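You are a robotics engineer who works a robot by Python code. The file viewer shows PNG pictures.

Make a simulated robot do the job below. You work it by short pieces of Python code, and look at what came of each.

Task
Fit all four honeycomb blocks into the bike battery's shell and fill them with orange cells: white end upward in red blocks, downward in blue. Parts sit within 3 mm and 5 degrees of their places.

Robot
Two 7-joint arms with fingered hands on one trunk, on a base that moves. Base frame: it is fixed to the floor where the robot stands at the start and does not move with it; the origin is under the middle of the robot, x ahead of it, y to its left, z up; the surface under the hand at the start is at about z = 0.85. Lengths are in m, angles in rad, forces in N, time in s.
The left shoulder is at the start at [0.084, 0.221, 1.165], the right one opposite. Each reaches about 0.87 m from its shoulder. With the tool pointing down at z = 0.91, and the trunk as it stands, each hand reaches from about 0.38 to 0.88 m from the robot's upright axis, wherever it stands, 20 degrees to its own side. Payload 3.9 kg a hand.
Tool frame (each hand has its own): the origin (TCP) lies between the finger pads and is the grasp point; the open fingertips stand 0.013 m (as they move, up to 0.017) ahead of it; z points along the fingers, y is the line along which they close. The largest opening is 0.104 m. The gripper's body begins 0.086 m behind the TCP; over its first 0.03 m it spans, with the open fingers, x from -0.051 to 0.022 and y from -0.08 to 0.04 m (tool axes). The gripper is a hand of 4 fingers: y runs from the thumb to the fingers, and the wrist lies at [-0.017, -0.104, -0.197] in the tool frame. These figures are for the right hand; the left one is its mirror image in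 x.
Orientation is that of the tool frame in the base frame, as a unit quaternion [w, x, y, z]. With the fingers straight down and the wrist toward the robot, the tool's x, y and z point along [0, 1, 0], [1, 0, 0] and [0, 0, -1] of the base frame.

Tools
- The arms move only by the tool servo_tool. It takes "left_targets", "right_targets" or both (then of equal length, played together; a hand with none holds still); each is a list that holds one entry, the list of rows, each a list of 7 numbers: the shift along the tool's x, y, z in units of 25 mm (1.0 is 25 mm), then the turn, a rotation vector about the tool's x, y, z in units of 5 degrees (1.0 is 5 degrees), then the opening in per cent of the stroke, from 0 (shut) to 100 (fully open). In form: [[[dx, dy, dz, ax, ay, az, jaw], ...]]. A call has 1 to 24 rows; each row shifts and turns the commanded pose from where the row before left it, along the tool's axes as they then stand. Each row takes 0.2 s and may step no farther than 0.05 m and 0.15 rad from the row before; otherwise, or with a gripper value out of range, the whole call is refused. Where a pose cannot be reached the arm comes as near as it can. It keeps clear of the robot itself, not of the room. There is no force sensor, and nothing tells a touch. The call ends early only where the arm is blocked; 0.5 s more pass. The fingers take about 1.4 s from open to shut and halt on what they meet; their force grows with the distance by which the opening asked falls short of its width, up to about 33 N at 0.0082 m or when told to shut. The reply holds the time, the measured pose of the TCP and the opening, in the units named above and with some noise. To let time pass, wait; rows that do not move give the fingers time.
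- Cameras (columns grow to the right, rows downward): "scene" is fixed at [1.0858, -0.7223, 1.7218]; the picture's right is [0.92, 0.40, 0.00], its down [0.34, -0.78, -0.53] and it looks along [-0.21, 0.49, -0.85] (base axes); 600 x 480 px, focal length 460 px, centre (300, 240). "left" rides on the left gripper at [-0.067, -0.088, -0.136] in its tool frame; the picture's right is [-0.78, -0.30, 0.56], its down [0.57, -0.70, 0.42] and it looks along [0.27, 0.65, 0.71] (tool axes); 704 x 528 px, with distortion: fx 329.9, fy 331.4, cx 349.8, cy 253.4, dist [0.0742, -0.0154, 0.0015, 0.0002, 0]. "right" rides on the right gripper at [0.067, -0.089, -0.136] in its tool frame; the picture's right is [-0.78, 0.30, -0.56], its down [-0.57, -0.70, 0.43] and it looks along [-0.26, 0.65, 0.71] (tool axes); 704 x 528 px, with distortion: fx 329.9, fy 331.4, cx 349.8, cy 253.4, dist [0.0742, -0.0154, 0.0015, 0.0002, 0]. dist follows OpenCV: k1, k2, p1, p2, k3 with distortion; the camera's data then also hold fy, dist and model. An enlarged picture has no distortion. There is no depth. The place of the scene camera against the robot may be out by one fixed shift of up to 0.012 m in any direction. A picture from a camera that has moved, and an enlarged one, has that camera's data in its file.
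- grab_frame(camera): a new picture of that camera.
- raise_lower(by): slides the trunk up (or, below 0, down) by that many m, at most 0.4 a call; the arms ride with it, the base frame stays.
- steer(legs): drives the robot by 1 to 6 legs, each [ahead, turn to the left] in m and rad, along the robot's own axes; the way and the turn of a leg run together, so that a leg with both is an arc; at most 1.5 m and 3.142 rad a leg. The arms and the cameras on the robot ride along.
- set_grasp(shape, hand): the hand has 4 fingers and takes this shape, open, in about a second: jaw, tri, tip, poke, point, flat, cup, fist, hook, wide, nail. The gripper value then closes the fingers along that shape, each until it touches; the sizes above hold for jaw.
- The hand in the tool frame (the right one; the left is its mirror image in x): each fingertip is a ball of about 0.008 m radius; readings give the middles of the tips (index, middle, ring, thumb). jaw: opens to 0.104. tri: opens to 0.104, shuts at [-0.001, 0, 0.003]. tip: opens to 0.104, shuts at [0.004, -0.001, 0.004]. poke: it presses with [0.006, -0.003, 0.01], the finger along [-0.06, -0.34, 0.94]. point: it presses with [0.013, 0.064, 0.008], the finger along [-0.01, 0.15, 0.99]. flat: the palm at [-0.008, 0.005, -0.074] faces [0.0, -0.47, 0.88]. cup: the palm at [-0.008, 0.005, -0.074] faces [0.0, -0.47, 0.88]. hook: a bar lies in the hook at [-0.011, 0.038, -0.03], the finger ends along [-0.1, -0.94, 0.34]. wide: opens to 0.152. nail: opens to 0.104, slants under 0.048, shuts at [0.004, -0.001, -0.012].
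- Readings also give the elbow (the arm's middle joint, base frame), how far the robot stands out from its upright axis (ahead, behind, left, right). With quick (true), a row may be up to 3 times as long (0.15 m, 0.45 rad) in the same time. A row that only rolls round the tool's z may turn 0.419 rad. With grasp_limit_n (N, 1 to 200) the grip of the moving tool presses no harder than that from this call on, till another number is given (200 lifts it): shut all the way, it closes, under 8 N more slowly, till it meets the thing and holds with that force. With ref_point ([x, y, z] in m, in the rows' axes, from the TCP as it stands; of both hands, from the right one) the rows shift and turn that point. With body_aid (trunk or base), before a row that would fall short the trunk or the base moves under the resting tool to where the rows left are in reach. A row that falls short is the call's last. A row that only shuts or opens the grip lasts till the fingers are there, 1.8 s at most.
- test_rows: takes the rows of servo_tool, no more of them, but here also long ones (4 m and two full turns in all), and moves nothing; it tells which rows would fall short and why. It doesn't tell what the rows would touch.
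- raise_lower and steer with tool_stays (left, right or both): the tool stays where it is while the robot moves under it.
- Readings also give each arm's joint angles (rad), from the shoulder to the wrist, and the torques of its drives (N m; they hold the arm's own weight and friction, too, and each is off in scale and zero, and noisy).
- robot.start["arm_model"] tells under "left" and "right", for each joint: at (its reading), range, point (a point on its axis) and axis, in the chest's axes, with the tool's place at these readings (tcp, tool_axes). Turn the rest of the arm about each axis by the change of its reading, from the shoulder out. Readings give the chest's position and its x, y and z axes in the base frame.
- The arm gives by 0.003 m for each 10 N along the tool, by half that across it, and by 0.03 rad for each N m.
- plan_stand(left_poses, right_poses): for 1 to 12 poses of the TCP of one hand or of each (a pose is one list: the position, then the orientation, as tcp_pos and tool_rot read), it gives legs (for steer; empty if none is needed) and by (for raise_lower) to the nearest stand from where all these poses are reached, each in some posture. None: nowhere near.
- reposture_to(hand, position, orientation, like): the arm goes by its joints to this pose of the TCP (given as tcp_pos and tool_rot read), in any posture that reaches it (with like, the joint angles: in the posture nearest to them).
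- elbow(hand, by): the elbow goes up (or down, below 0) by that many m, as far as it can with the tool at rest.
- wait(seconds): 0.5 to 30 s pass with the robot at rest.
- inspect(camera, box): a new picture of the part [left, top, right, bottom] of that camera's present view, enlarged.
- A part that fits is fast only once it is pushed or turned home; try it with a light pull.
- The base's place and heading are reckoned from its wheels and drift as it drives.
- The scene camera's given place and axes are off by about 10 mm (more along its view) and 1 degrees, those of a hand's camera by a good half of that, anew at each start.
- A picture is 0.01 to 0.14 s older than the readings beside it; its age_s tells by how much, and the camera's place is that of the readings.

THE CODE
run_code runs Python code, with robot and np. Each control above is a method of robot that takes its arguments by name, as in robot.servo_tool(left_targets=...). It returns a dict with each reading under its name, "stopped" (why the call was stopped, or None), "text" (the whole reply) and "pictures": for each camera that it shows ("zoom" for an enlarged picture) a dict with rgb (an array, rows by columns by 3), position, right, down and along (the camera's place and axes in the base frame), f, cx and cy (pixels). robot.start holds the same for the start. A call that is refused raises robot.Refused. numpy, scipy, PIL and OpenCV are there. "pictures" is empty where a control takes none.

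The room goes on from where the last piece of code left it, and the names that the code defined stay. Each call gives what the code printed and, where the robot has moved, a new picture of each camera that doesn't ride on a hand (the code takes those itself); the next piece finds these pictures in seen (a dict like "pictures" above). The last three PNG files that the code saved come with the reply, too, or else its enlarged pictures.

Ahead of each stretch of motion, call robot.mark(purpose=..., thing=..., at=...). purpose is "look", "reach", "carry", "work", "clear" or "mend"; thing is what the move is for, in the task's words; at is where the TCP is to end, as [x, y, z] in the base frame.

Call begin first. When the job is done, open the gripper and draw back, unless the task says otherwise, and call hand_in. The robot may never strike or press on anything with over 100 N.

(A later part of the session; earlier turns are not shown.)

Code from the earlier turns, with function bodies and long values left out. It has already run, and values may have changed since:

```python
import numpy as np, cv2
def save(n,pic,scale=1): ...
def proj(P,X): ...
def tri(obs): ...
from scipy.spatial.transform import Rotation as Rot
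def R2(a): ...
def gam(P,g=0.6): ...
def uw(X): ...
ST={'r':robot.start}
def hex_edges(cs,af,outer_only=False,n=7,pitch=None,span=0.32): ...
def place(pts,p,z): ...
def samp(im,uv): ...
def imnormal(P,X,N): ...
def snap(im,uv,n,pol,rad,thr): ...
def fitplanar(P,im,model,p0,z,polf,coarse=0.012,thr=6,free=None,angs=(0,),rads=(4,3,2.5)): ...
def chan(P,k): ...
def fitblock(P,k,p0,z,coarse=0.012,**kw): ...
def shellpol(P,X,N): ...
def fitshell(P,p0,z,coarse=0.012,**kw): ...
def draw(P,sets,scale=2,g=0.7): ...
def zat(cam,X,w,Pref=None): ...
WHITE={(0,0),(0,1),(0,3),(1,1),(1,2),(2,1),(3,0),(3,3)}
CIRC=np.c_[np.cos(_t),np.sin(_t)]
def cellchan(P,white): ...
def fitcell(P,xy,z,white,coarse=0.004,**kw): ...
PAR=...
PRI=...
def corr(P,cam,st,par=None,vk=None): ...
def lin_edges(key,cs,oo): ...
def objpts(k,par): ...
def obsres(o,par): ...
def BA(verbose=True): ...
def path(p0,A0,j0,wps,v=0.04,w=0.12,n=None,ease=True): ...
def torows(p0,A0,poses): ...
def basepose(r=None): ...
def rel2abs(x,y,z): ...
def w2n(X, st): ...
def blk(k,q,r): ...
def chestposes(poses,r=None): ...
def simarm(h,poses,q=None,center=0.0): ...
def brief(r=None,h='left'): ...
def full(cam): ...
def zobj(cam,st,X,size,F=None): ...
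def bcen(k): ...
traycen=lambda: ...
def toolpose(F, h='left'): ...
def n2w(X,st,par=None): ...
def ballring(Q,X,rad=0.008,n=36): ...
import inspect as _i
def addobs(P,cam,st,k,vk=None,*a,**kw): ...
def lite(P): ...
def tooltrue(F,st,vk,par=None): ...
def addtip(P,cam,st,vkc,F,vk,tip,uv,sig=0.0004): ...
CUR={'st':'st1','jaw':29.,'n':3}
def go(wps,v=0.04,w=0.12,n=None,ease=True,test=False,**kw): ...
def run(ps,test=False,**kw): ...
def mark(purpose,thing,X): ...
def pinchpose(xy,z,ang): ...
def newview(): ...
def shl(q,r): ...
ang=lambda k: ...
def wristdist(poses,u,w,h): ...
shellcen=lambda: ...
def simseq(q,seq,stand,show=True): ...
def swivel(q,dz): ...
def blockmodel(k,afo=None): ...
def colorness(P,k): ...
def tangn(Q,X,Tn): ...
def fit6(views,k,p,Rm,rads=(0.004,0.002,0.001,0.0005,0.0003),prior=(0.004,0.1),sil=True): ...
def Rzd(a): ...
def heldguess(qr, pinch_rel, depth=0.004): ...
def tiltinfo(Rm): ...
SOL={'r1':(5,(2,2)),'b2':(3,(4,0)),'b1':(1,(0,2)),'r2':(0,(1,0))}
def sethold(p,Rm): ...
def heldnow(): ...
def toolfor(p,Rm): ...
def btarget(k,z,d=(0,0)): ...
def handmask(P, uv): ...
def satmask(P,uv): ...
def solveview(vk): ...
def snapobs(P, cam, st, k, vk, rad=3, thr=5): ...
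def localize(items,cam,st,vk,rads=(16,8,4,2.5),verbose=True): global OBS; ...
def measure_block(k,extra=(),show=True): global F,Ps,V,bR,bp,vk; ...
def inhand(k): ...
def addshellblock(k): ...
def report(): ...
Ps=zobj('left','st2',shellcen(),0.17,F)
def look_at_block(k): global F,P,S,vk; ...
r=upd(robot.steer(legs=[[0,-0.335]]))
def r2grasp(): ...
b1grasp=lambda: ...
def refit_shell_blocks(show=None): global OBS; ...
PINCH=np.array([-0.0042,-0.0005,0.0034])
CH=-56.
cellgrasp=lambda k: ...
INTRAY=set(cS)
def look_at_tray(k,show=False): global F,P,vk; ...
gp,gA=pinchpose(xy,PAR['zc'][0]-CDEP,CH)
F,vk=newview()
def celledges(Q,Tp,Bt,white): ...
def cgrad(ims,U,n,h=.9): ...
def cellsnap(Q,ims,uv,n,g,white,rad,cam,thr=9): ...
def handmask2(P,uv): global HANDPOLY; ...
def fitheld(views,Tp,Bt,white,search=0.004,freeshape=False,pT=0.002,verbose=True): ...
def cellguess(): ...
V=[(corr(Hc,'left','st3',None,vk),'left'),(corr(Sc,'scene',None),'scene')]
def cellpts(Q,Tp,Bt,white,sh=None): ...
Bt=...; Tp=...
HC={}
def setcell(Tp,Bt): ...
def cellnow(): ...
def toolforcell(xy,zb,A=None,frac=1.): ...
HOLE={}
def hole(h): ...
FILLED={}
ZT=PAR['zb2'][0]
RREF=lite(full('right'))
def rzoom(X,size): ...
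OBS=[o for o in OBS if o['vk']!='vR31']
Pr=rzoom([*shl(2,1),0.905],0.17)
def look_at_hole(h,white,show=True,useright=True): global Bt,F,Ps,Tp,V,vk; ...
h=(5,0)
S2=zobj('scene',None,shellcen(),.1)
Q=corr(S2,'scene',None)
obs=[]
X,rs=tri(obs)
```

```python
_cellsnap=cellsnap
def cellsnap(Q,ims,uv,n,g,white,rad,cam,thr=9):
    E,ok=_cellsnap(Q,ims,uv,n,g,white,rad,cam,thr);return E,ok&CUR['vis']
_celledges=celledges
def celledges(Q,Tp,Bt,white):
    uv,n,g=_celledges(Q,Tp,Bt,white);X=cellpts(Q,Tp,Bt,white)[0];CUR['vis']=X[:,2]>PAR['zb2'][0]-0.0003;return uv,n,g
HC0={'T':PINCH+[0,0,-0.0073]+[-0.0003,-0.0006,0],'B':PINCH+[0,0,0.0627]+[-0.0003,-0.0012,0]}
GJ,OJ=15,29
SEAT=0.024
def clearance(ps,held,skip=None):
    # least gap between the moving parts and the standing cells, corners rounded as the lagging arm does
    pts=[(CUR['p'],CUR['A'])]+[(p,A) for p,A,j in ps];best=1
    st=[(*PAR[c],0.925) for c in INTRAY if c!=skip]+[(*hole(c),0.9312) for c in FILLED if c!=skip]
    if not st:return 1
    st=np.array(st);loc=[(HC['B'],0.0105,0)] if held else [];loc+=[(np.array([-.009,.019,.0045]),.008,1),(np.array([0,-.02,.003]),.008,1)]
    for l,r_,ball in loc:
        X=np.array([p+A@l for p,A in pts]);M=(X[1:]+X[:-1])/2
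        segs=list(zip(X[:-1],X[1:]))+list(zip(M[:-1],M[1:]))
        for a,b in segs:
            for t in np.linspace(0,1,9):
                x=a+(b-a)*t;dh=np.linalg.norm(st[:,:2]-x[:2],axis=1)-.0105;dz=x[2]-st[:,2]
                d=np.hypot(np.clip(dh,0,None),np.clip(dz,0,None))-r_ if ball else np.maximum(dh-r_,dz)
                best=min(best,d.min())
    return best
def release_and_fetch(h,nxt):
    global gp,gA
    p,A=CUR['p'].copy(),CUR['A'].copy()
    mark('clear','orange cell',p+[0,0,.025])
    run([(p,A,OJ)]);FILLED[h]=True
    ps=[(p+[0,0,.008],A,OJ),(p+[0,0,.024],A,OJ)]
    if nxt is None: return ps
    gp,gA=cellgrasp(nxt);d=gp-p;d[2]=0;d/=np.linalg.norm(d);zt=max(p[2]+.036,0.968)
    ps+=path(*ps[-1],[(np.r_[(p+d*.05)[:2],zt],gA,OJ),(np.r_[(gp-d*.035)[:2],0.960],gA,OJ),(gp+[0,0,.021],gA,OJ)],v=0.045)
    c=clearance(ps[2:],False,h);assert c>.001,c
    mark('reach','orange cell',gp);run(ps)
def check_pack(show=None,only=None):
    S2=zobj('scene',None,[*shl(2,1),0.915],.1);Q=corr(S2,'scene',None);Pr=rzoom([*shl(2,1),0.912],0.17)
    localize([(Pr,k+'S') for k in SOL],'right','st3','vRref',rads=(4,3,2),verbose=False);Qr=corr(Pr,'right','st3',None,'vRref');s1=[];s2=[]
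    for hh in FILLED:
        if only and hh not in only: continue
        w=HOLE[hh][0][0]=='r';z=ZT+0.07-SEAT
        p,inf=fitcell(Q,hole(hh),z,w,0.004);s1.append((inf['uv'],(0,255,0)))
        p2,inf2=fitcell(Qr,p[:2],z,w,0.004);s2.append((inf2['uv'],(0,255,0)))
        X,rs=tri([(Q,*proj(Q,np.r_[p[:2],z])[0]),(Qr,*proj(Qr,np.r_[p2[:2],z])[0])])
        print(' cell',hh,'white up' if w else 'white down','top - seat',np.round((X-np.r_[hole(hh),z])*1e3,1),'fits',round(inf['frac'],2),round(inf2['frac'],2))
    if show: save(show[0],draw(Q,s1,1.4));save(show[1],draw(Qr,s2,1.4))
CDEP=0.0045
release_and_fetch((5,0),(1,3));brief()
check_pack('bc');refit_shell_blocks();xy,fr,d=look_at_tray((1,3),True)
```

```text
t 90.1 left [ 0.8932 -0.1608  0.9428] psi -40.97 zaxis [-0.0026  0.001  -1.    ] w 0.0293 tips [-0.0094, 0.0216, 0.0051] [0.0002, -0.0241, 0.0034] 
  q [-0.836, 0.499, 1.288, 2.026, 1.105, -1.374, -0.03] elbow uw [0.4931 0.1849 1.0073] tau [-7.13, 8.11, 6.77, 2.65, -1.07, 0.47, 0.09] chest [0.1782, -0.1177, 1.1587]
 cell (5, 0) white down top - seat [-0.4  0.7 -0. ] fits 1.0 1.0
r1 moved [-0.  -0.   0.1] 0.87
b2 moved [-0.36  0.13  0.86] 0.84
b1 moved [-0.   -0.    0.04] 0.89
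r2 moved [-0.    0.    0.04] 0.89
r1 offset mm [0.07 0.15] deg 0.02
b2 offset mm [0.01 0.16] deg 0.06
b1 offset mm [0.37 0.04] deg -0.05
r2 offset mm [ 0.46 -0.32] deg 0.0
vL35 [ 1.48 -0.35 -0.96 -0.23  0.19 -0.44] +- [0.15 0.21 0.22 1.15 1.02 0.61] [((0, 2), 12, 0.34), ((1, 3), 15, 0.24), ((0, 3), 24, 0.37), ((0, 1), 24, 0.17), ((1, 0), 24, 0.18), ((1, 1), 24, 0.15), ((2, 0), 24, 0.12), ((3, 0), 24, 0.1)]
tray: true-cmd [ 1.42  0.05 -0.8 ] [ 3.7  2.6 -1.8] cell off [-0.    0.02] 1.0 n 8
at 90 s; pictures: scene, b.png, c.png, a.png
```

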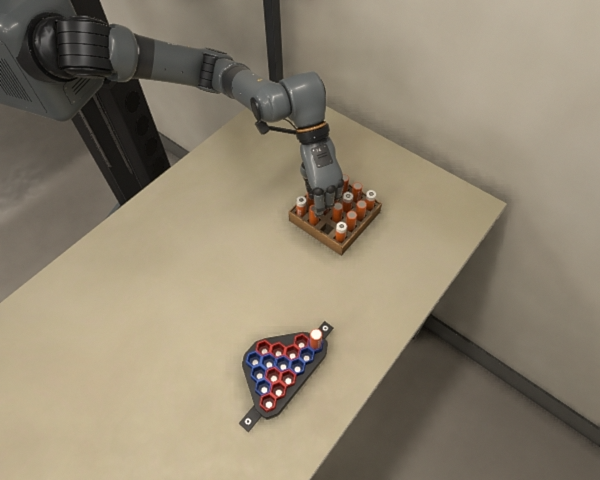

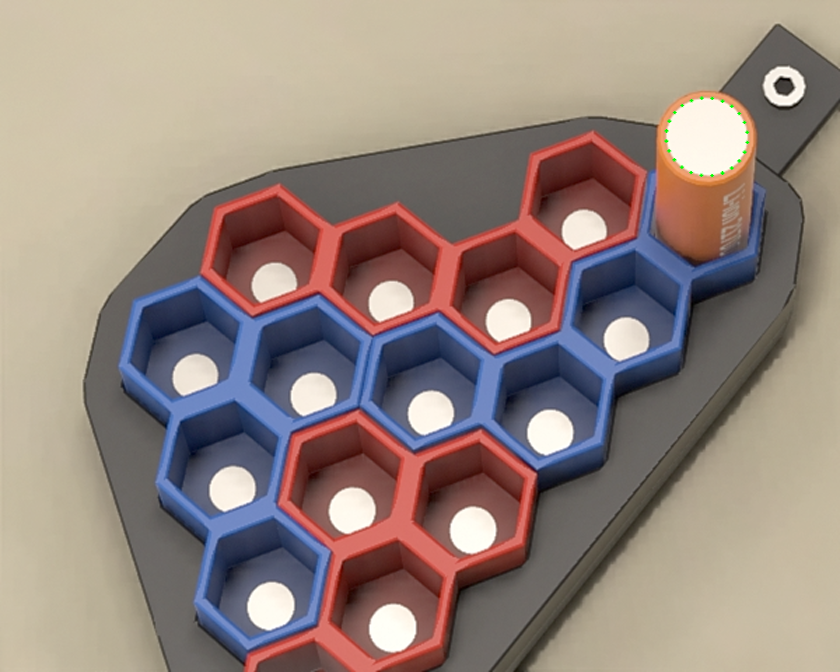

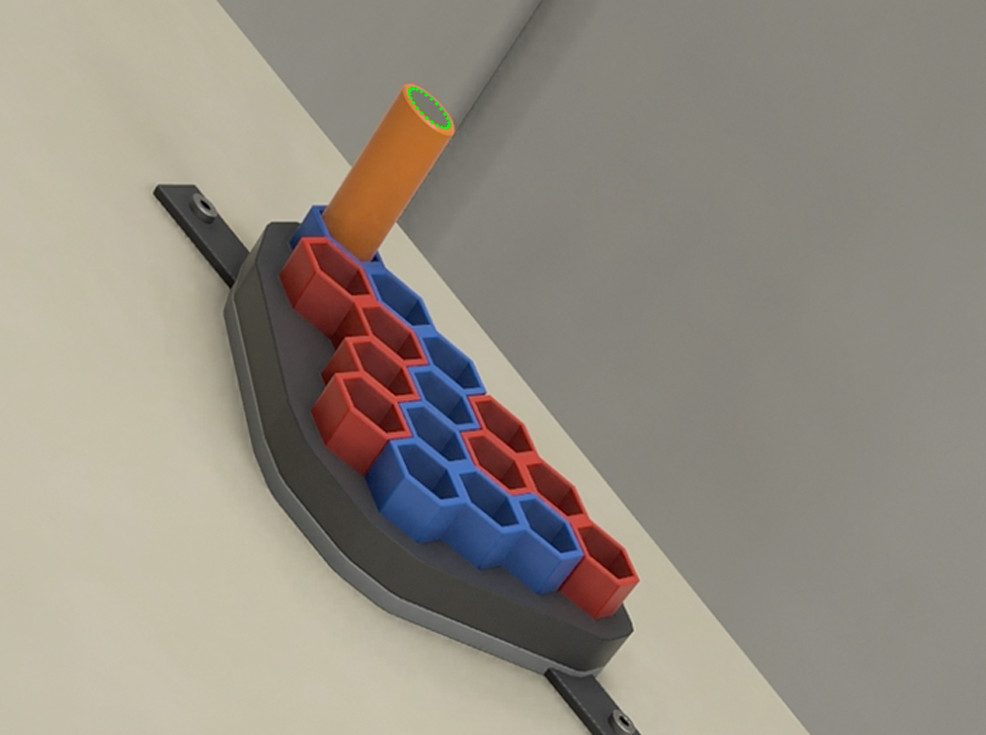

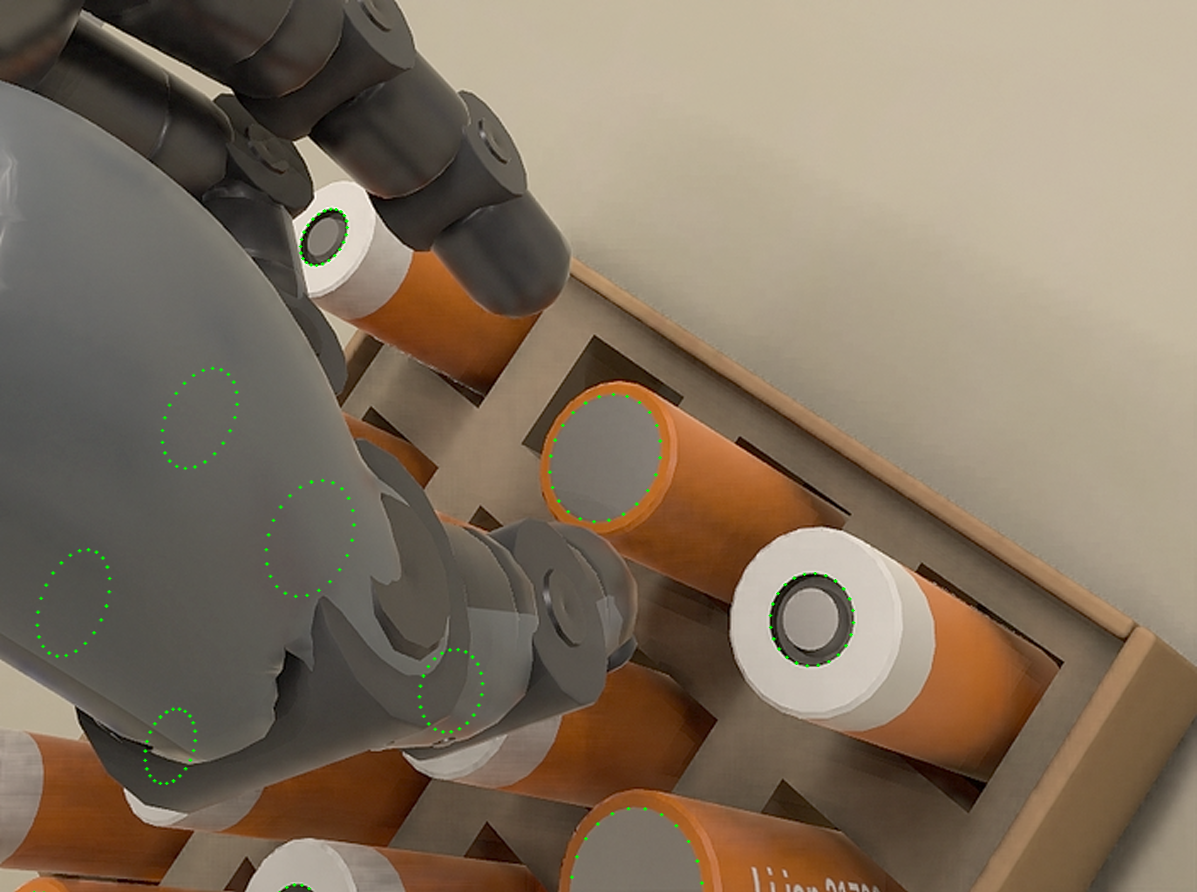

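```python
freed=R2(PAR['shell'][2]+np.radians(120))@np.array([1.,0])
def pick_and_carry(k,h,xy,hover=0.004):
    global gp,gA
    assert (k in WHITE)==(HOLE[h][0][0]=='r') and k in INTRAY and h not in FILLED
    gp,gA=pinchpose(xy,PAR['zc'][0]-CDEP,CH)
    run([(gp+[0,0,.011],gA,OJ),(gp+[0,0,.003],gA,OJ),(gp,gA,OJ)])
    run([(gp,gA,GJ)]);w=ST['r']['left_grip_width'];print('grip width',w);assert w>0.0135
    HC['T']=PINCH+[-0.0003,-0.0004,-CDEP-0.0012];HC['B']=HC['T']+[0,-0.0004,0.07];INTRAY.discard(k)
    H=hole(h);hp,hA=toolforcell(H,ZT+hover,gA,frac=0)
    mark('carry','orange cell',hp-[0,0,hover+(SEAT if h[1]==0 else .009)])
    f3=np.r_[freed,0];d=hp+f3*.02-gp;d[2]=0;d/=np.linalg.norm(d);zc_=hp[2]-hover-ZT+0.9445
    ps=[(gp+[0,0,.012],gA,GJ),(gp+[0,0,.04],gA,GJ)]
    ps+=path(*ps[-1],[(gp+[0,0,.078]+d*.004,gA,GJ),(np.r_[(gp+d*.05)[:2],gp[2]+.092],gA,GJ),(np.r_[(hp+f3*.022-d*.03)[:2],zc_+.003],hA,GJ),(np.r_[(hp+f3*.013)[:2],zc_-.018],hA,GJ),(hp+f3*.002+[0,0,.012],hA,GJ),(hp,hA,GJ)],v=0.04)
    c=clearance(ps,True);print('rows',len(ps),'clearance mm',round(c*1e3,1));assert c>.002,c
    run(ps)
def start_in(h):
    run([(*toolforcell(hole(h),ZT+z),GJ) for z in (0.002,0.0005,-0.001,-0.003)])
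h=(4,0);pick_and_carry((1,3),h,xy);brief();e=look_at_hole(h,False)
```

```text
grip width 0.017
rows 13 clearance mm 5.4
t 95.5 left [ 1.0035 -0.4438  0.9572] psi -41.07 zaxis [-0.002  -0.0053 -1.    ] w 0.0166 tips [-0.0079, 0.0143, 0.0036] [0.0, -0.0174, 0.0029] 
  q [-0.349, 1.285, 0.572, 1.34, 1.066, -1.108, 0.34] elbow uw [0.6919 0.0651 1.0957] tau [7.23, 13.41, 6.94, 2.09, -1.68, 0.63, 0.06] chest [0.1772, -0.1198, 1.1618]
hole (4, 0) edges 713 rms 0.26 true-cmd [-1.08 -0.41  0.95] [-0.9  0.6 -1.2]
 cellfit n [[17, 32, 25, 15, 8]] med 0.19 sd [0.2  0.07 0.22 0.11 0.08] 
 hand: foot err [-2.17  0.6   4.66] lean [ 1.45 -0.35] in-hand shift [ 0.38  0.84 -0.32] [-1.05  1.06 -0.29]
 cellfit n [[17, 32, 24, 15, 8], [20, 41, 25, 15, 11], [6, 22, 16, 8, 2]] med 0.31 sd [0.05 0.04 0.05 0.06 0.05] 
 all : foot err [-2.01  0.59  4.29] lean [ 1.62 -0.35] right edges 574
at 95 s; pictures: scene, a.png, b.png, c.png
```

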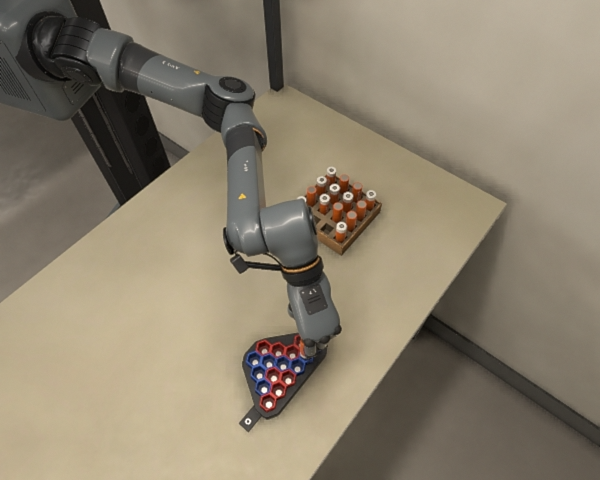

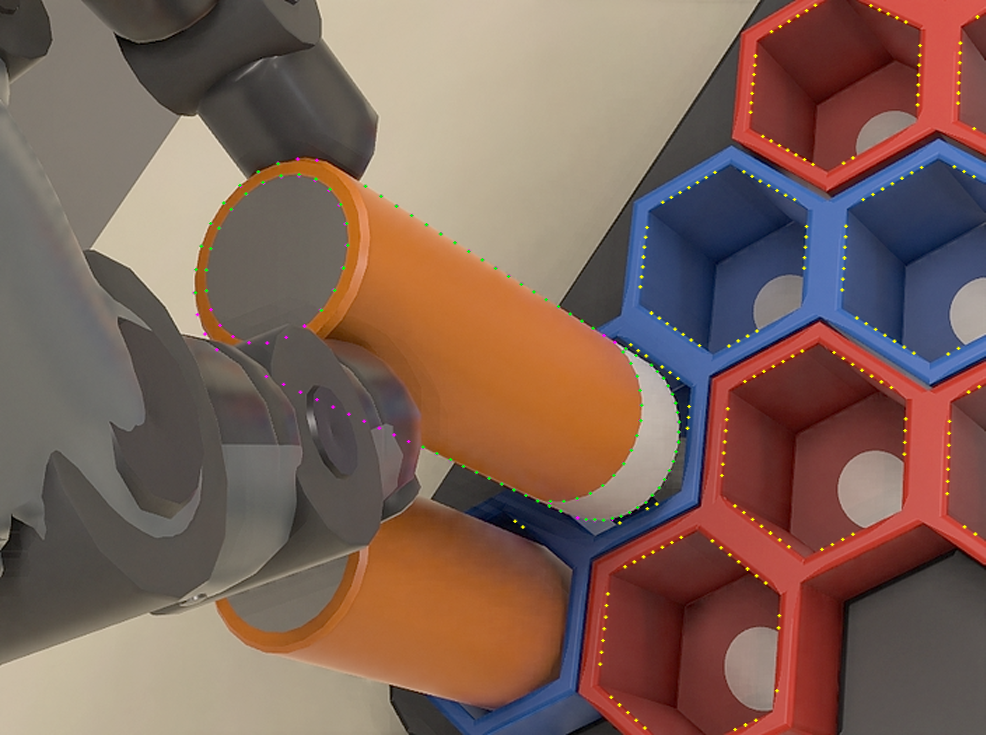

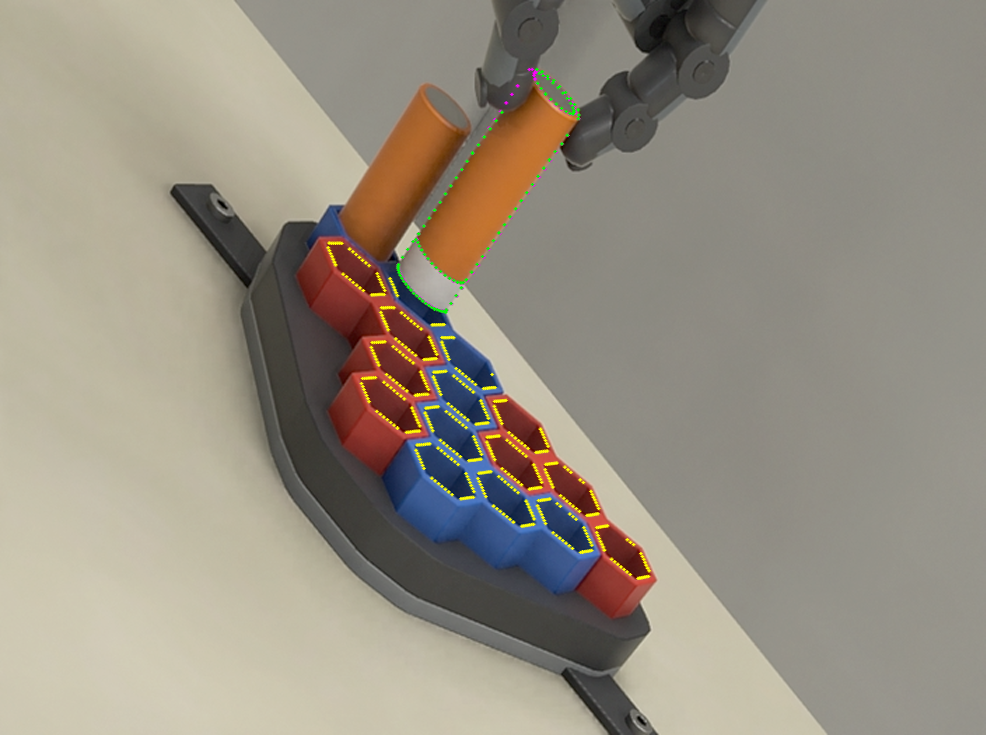

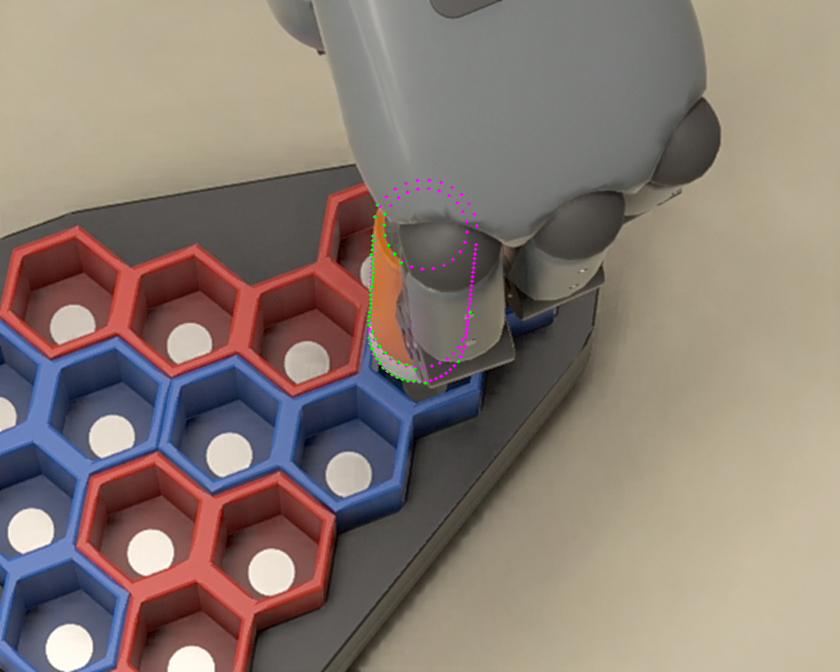

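```python
def lean(): return np.degrees(np.linalg.norm((Tp-Bt)[:2])/.07)
def start_in(h):
    A=toolforcell(hole(h),ZT,frac=1. if lean()>1.0 else 0.)[1]
    run([(*toolforcell(hole(h),ZT+z,A,0),GJ) for z in (0.0015,-0.0002,-0.002,-0.0035)])
def centre(h):
    A=toolforcell(hole(h),ZT,frac=1. if lean()>0.7 else 0.)[1]
    run([(*toolforcell(hole(h),ZT+z,A,0),GJ) for z in (0.0028,0.002)])
centre(h);e=look_at_hole(h,False,show=False)
if np.linalg.norm(e[:2])<.001: start_in(h);brief();e=look_at_hole(h,False)
```

```text
hole (4, 0) edges 726 rms 0.28 true-cmd [-0.11  0.59  0.3 ] [-4.9  5.7 -0.5]
 hand: foot err [-1.24  0.91  2.47] lean [ 0.51 -0.22] in-hand shift [-0.52  0.04  0.14] [-0.74  0.65  0.14]
 all : foot err [-1.11  0.9   2.16] lean [ 0.63 -0.21] right edges 570
at 96 s; pictures: scene, 433_zoom.png, 434_zoom.png, 436_zoom.png
```

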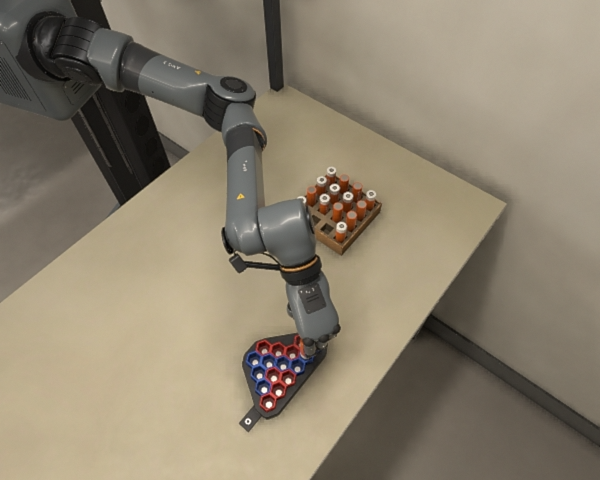

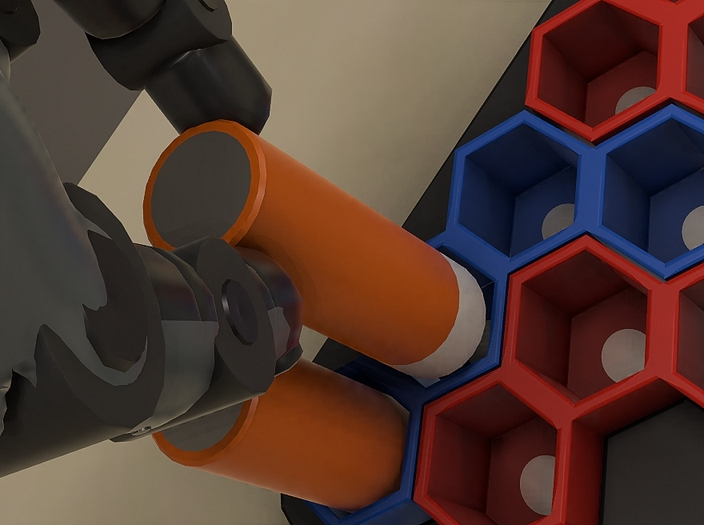

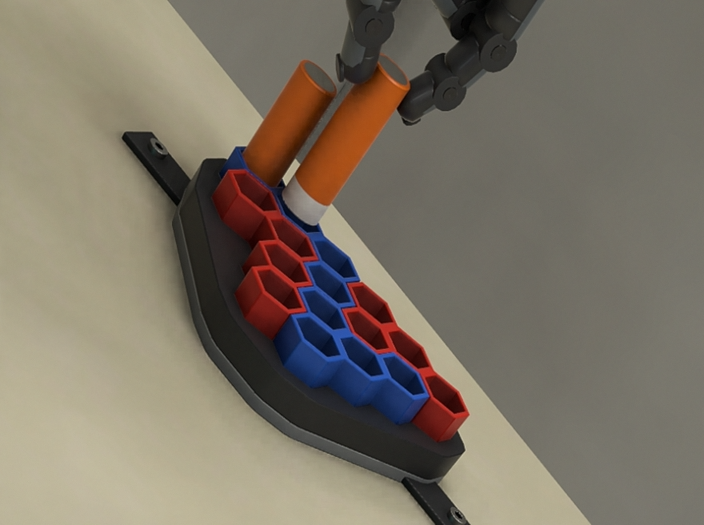

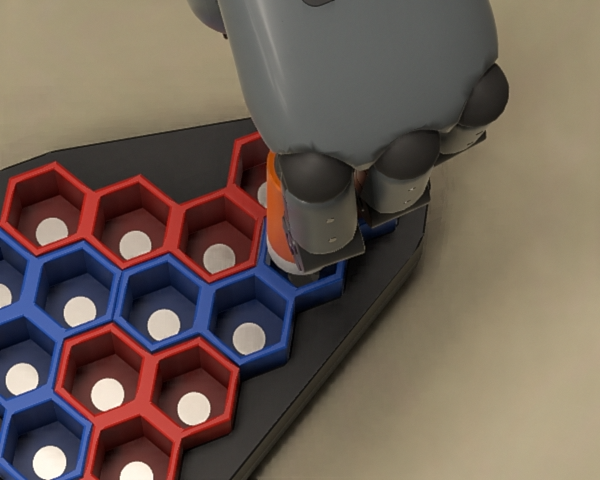

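```python
start_in(h);brief();e=look_at_hole(h,False)
```

```text
t 97.7 left [ 1.0038 -0.4438  0.9498] psi -40.97 zaxis [ 0.0219 -0.0142 -0.9997] w 0.0176 tips [-0.0079, 0.0143, 0.0036] [0.0008, -0.0182, 0.0019] 
  q [-0.358, 1.262, 0.567, 1.358, 1.033, -1.073, 0.354] elbow uw [0.6878 0.0671 1.0921] tau [6.41, 13.12, 7.71, 2.06, -1.64, 0.58, 0.08] chest [0.1773, -0.1195, 1.1618]
hole (4, 0) edges 706 rms 0.28 true-cmd [ 0.22 -0.31  0.14] [ 0.6 -0.1  0.3]
 cellfit n [[17, 29, 0, 15, 8]] med 0.24 sd [0.22 0.07 0.23 0.13 0.08] 
 hand: foot err [ 0.1  -0.3  -2.69] lean [ 0.62 -0.12] in-hand shift [-0.12  0.12  0.66] [-0.13 -0.03  0.66]
 cellfit n [[17, 29, 0, 15, 8], [22, 41, 0, 15, 11], [5, 21, 0, 8, 1]] med 0.27 sd [0.06 0.04 0.05 0.08 0.06] 
 all : foot err [ 0.16 -0.31 -2.96] lean [ 0.86 -0.08] right edges 561
at 98 s; pictures: scene, a.png, b.png, c.png
```

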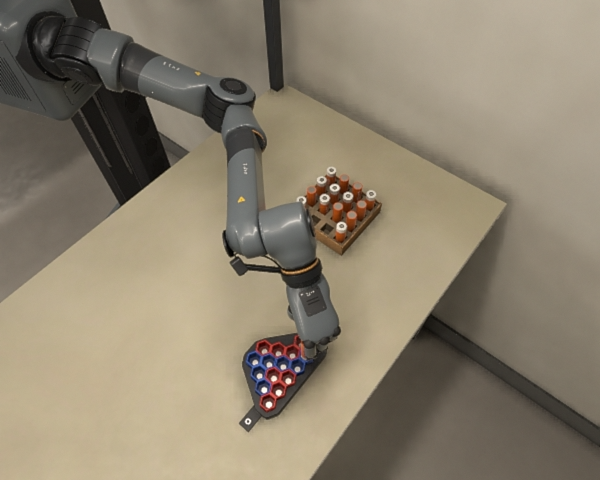

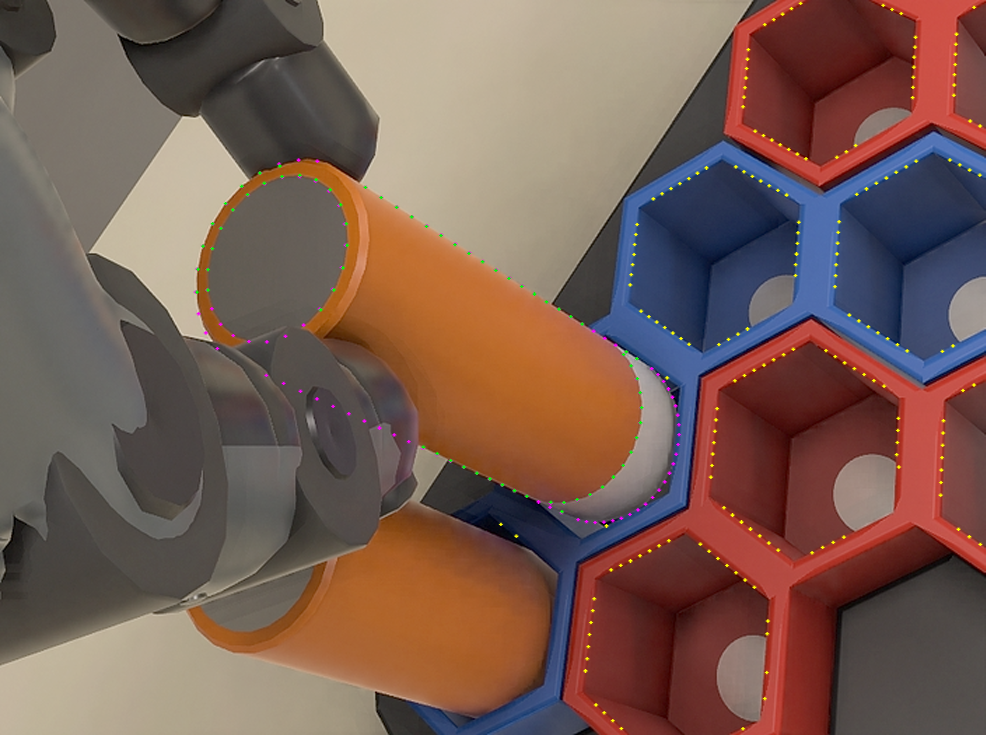

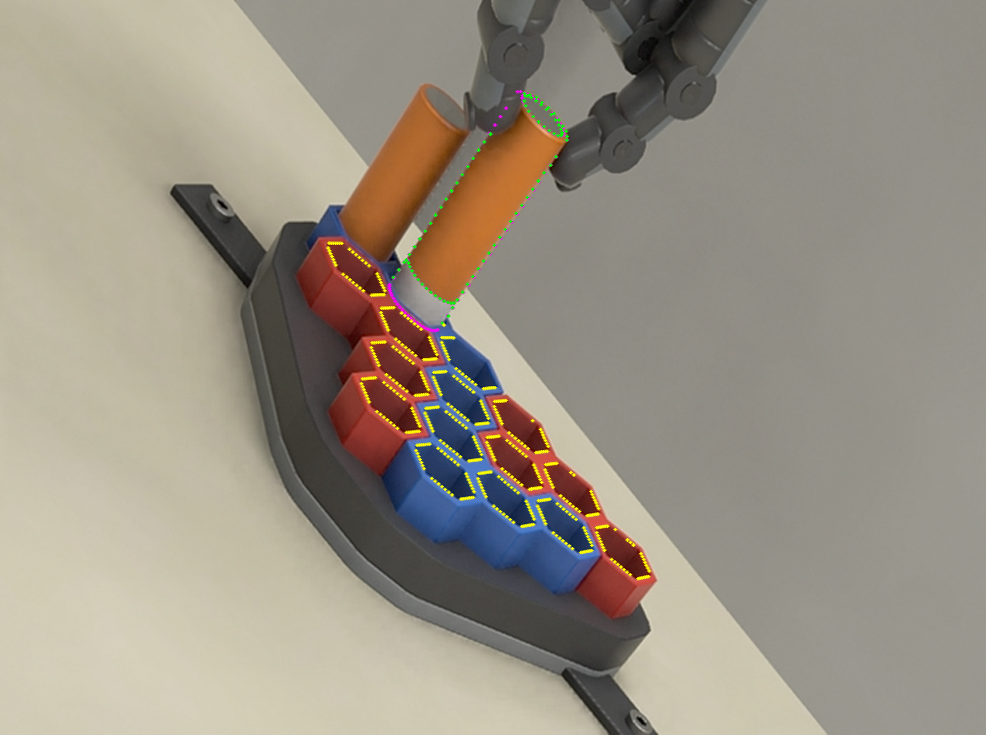

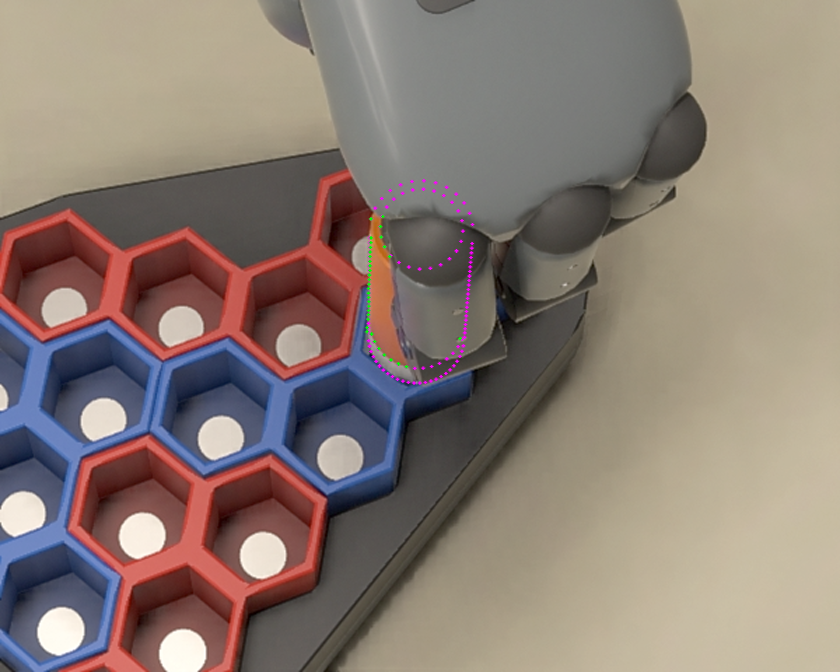

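```python
import inspect as _ins
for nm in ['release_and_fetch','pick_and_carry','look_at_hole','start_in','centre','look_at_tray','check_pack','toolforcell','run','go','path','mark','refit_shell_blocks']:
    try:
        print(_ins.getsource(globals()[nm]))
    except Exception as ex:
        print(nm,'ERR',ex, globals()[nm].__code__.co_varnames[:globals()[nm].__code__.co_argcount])
print(CUR, h, FILLED, INTRAY)
```

```text
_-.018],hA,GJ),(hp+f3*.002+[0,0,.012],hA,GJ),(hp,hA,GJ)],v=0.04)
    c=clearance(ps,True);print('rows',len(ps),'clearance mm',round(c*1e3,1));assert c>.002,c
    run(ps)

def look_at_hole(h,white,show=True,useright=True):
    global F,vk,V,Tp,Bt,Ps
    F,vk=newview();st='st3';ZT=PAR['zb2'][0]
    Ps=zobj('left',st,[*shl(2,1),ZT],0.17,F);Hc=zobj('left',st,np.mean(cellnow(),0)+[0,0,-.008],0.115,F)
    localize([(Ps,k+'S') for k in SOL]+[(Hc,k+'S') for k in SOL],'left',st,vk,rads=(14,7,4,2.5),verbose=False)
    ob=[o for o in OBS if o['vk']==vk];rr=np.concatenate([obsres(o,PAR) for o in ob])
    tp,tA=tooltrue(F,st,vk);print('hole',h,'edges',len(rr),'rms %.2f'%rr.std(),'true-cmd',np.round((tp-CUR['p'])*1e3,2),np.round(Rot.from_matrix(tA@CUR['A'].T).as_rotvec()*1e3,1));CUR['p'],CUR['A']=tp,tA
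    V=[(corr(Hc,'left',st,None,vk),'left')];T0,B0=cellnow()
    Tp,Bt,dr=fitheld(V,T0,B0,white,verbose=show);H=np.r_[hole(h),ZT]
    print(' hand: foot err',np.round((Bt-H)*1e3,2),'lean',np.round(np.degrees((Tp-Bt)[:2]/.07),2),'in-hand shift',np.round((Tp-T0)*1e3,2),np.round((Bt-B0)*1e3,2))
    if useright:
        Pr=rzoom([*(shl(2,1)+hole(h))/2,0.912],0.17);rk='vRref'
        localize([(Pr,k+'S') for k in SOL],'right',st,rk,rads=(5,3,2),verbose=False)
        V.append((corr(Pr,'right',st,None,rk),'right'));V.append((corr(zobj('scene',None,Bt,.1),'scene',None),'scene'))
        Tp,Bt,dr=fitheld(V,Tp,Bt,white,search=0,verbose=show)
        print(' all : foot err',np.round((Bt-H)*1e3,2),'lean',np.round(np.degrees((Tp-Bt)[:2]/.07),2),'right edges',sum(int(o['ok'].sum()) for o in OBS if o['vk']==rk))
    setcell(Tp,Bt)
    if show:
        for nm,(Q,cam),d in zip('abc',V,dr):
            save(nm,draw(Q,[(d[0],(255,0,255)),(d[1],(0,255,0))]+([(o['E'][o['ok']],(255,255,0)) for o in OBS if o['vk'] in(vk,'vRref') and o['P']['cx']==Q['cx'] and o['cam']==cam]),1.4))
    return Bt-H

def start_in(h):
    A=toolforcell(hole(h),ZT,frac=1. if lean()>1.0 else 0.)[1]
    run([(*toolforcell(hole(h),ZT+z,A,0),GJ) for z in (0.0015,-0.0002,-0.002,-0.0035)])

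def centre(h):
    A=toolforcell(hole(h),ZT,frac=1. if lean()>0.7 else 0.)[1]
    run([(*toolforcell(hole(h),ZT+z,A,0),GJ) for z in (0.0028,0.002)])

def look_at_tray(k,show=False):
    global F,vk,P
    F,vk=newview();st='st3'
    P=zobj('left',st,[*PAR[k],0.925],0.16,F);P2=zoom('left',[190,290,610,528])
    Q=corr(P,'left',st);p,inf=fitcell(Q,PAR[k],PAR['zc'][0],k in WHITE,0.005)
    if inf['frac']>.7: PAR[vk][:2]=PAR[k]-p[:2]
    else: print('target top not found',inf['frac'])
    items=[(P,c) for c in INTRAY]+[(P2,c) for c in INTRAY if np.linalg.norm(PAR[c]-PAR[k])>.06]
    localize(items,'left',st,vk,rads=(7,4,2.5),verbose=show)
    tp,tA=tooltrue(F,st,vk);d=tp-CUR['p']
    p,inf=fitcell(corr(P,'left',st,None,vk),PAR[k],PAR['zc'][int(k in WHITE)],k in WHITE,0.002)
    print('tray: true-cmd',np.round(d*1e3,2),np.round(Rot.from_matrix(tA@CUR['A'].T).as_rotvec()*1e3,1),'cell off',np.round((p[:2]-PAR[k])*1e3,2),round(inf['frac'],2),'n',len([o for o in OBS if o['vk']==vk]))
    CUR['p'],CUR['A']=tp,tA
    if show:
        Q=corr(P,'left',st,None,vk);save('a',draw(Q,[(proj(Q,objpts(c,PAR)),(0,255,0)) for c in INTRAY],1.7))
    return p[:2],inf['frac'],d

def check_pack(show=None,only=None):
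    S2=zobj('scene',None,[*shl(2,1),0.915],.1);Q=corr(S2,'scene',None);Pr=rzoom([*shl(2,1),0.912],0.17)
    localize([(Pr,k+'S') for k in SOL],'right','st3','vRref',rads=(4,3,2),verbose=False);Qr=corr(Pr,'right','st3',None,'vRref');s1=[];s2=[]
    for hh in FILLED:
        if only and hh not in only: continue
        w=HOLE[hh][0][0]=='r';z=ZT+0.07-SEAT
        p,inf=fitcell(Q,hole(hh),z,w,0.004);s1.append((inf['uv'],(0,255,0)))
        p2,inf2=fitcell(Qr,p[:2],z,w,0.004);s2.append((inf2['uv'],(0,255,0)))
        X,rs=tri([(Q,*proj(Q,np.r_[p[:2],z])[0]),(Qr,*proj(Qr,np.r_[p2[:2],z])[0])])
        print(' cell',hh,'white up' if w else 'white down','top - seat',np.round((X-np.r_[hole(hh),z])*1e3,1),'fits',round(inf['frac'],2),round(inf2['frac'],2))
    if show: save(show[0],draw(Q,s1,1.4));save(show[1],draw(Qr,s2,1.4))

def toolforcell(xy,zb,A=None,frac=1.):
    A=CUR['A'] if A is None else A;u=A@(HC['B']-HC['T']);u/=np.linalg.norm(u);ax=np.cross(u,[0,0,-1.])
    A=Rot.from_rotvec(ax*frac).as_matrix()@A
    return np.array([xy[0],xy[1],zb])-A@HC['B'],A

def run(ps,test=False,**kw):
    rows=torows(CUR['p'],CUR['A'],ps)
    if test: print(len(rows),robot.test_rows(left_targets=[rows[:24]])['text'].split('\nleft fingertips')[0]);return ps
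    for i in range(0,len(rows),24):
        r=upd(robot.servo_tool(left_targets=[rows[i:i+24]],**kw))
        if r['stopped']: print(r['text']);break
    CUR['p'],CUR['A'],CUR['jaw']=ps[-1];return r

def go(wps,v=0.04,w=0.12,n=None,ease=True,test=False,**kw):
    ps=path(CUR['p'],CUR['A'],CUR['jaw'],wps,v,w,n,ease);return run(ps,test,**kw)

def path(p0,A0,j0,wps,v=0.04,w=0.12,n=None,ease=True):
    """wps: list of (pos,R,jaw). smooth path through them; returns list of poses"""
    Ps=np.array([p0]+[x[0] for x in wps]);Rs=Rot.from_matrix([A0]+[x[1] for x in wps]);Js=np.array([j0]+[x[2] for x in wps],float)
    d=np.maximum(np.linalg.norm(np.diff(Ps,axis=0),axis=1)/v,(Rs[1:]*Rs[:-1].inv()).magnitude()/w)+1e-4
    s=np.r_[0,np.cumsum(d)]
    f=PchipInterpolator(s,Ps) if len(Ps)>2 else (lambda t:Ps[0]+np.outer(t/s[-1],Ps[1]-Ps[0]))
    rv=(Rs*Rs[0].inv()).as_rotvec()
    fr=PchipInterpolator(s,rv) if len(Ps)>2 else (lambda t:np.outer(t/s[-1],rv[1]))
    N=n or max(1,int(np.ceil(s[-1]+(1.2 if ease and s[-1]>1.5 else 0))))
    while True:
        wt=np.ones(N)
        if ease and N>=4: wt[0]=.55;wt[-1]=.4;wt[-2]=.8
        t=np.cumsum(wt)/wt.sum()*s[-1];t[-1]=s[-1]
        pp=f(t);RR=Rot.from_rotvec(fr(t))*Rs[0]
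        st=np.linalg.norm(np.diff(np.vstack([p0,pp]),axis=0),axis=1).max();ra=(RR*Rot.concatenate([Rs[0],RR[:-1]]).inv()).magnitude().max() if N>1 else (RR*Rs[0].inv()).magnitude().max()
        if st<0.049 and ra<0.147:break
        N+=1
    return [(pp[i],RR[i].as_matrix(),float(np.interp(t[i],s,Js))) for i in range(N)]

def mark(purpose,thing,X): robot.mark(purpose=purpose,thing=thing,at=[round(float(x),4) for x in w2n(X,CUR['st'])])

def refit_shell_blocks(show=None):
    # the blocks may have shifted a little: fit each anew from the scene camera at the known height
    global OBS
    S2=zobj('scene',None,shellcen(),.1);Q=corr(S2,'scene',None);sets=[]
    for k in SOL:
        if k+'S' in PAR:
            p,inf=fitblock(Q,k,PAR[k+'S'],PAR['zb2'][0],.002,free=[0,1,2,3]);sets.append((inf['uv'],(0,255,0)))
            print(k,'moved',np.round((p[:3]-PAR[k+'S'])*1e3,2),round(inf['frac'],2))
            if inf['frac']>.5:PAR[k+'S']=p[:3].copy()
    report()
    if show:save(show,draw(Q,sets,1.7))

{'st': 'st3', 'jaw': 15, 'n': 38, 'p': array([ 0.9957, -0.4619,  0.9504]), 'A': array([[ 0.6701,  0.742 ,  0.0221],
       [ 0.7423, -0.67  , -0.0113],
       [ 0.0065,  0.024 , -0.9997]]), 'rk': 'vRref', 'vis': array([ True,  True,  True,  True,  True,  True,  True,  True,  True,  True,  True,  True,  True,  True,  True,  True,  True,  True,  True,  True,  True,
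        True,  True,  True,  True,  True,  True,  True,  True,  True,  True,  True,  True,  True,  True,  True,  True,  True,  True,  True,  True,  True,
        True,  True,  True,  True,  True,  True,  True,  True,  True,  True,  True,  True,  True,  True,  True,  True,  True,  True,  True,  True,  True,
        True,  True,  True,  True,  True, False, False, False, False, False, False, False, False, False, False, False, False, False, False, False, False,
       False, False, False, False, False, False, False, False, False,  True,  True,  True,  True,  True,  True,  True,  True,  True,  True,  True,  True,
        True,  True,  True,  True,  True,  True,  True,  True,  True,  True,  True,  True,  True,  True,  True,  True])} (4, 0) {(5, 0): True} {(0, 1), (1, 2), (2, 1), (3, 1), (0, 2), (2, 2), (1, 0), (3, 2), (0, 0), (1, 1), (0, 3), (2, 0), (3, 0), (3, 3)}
at 98 s; pictures: none, as the robot has not moved
```

```python
run([(*toolforcell(hole(h),ZT+z,frac=.5),GJ) for z in (-0.010,-0.019,-0.0235,-0.0245)])
print(brief())
def tipgap(k,jaw_y=(.019,-.02)):
    gp,gA=cellgrasp(k);out=[]
    for l in (np.array([-.009,.019,.0045]),np.array([0,-.02,.003])):
        x=gp+gA@l
        out.append(min([np.linalg.norm(PAR[c]-x[:2])-.0105-.008 for c in INTRAY if c!=k]+[1]))
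    return np.round(np.array(out)*1e3,1)
for k in sorted(INTRAY): print(k,'W' if k in WHITE else 'o',np.round(PAR[k],4),tipgap(k))
print(np.round(hole((3,0)),4), freed)
r=robot.grab_frame(camera='left');save('a',gam(r['pictures']['left']['rgb']),1.2)
```

```text
t 99.0 left [ 1.0038 -0.4447  0.927 ] psi -40.98 zaxis [ 0.03   -0.0127 -0.9995] w 0.0176 tips [-0.0079, 0.0143, 0.0036] [0.0003, -0.0179, 0.0027] 
  q [-0.351, 1.234, 0.531, 1.356, 1.004, -1.035, 0.361] elbow uw [0.6802 0.0681 1.0838] tau [5.92, 12.89, 7.28, 1.59, -1.38, 0.41, 0.02] chest [0.1768, -0.1194, 1.1619]
None
(0, 0) W [ 0.8808 -0.0642] [ 5.9 32.4]
(0, 1) W [ 0.8712 -0.0989] [5.9 9.7]
(0, 2) o [ 0.8616 -0.1335] [5.9 9.7]
(0, 3) W [ 0.852  -0.1682] [32.8  9.7]
(1, 0) o [ 0.9154 -0.0738] [5.9 5.4]
(1, 1) W [ 0.9058 -0.1084] [5.9 5.4]
(1, 2) W [ 0.8963 -0.1431] [5.9 5.4]
(2, 0) o [ 0.9501 -0.0834] [5.9 5.4]
(2, 1) W [ 0.9405 -0.118 ] [5.9 5.4]
(2, 2) o [ 0.9309 -0.1527] [5.9 5.4]
(3, 0) W [ 0.9848 -0.093 ] [9.1 5.4]
(3, 1) o [ 0.9751 -0.1276] [9.1 5.4]
(3, 2) o [ 0.9656 -0.1623] [9.1 5.4]
(3, 3) W [ 0.956 -0.197] [32.8  9.7]
[ 0.9843 -0.4892] [-0.9682 -0.2501]
Traceback (most recent call last):
  File "code79", line 11, in <module>
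    r=robot.grab_frame(camera='left');save('a',gam(r['pictures']['left']['rgb']),1.2)
                                               ~~~^^^^^^^^^^^^^^^^^^^^^^^^^^^^^^
  File "code11", line 2, in gam
    def gam(P,g=0.6): return (255*(P['rgb']/255.)**g).astype(np.uint8)
                                   ~^^^^^^^
IndexError: only integers, slices (`:`), ellipsis (`...`), numpy.newaxis (`None`) and integer or boolean arrays are valid indices
at 99 s; pictures: scene
```

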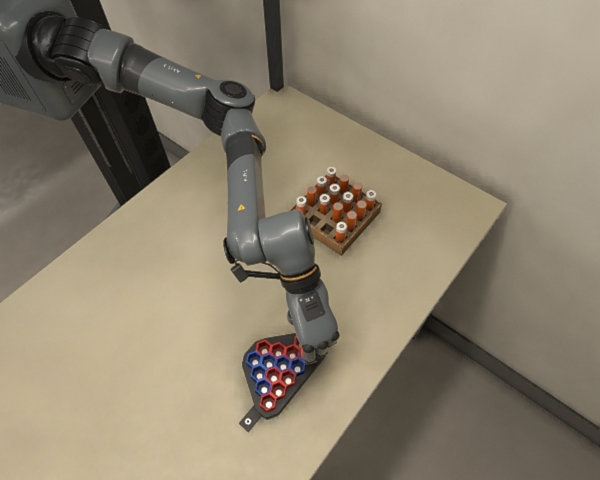

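```python
nxt=(2,2)
release_and_fetch((4,0),nxt)
check_pack('bc');refit_shell_blocks();xy,fr,d=look_at_tray(nxt,True)
```

```text
cell (5, 0) white down top - seat [-0.   0.6 -0.1] fits 1.0 1.0
 cell (4, 0) white down top - seat [ 0.5  0.  -0.1] fits 1.0 1.0
r1 moved [ 0.01 -0.    0.04] 0.82
b2 moved [ 0.06 -0.01 -0.8 ] 0.69
b1 moved [0. 0. 0.] 0.88
r2 moved [ 0.   -0.    0.03] 0.89
r1 offset mm [0.08 0.15] deg 0.02
b2 offset mm [0.07 0.15] deg 0.01
b1 offset mm [0.37 0.04] deg -0.05
r2 offset mm [ 0.46 -0.33] deg 0.0
vL39 [ 1.51 -0.33 -0.53 -0.76  0.01 -0.37] +- [0.16 0.17 0.16 0.98 1.12 0.5 ] [((1, 2), 24, 0.28), ((0, 2), 16, 0.39), ((2, 2), 15, 0.13), ((1, 1), 12, 0.2), ((3, 3), 24, 0.15), ((0, 1), 24, 0.22), ((0, 2), 24, 0.35), ((1, 0), 24, 0.31), ((0, 3), 24, 0.36), ((2, 0), 24, 0.19)]
tray: true-cmd [ 1.09  0.63 -0.11] [-1.4 -6.5 -2. ] cell off [0.01 0.02] 1.0 n 10
at 103 s; pictures: scene, b.png, c.png, a.png
```

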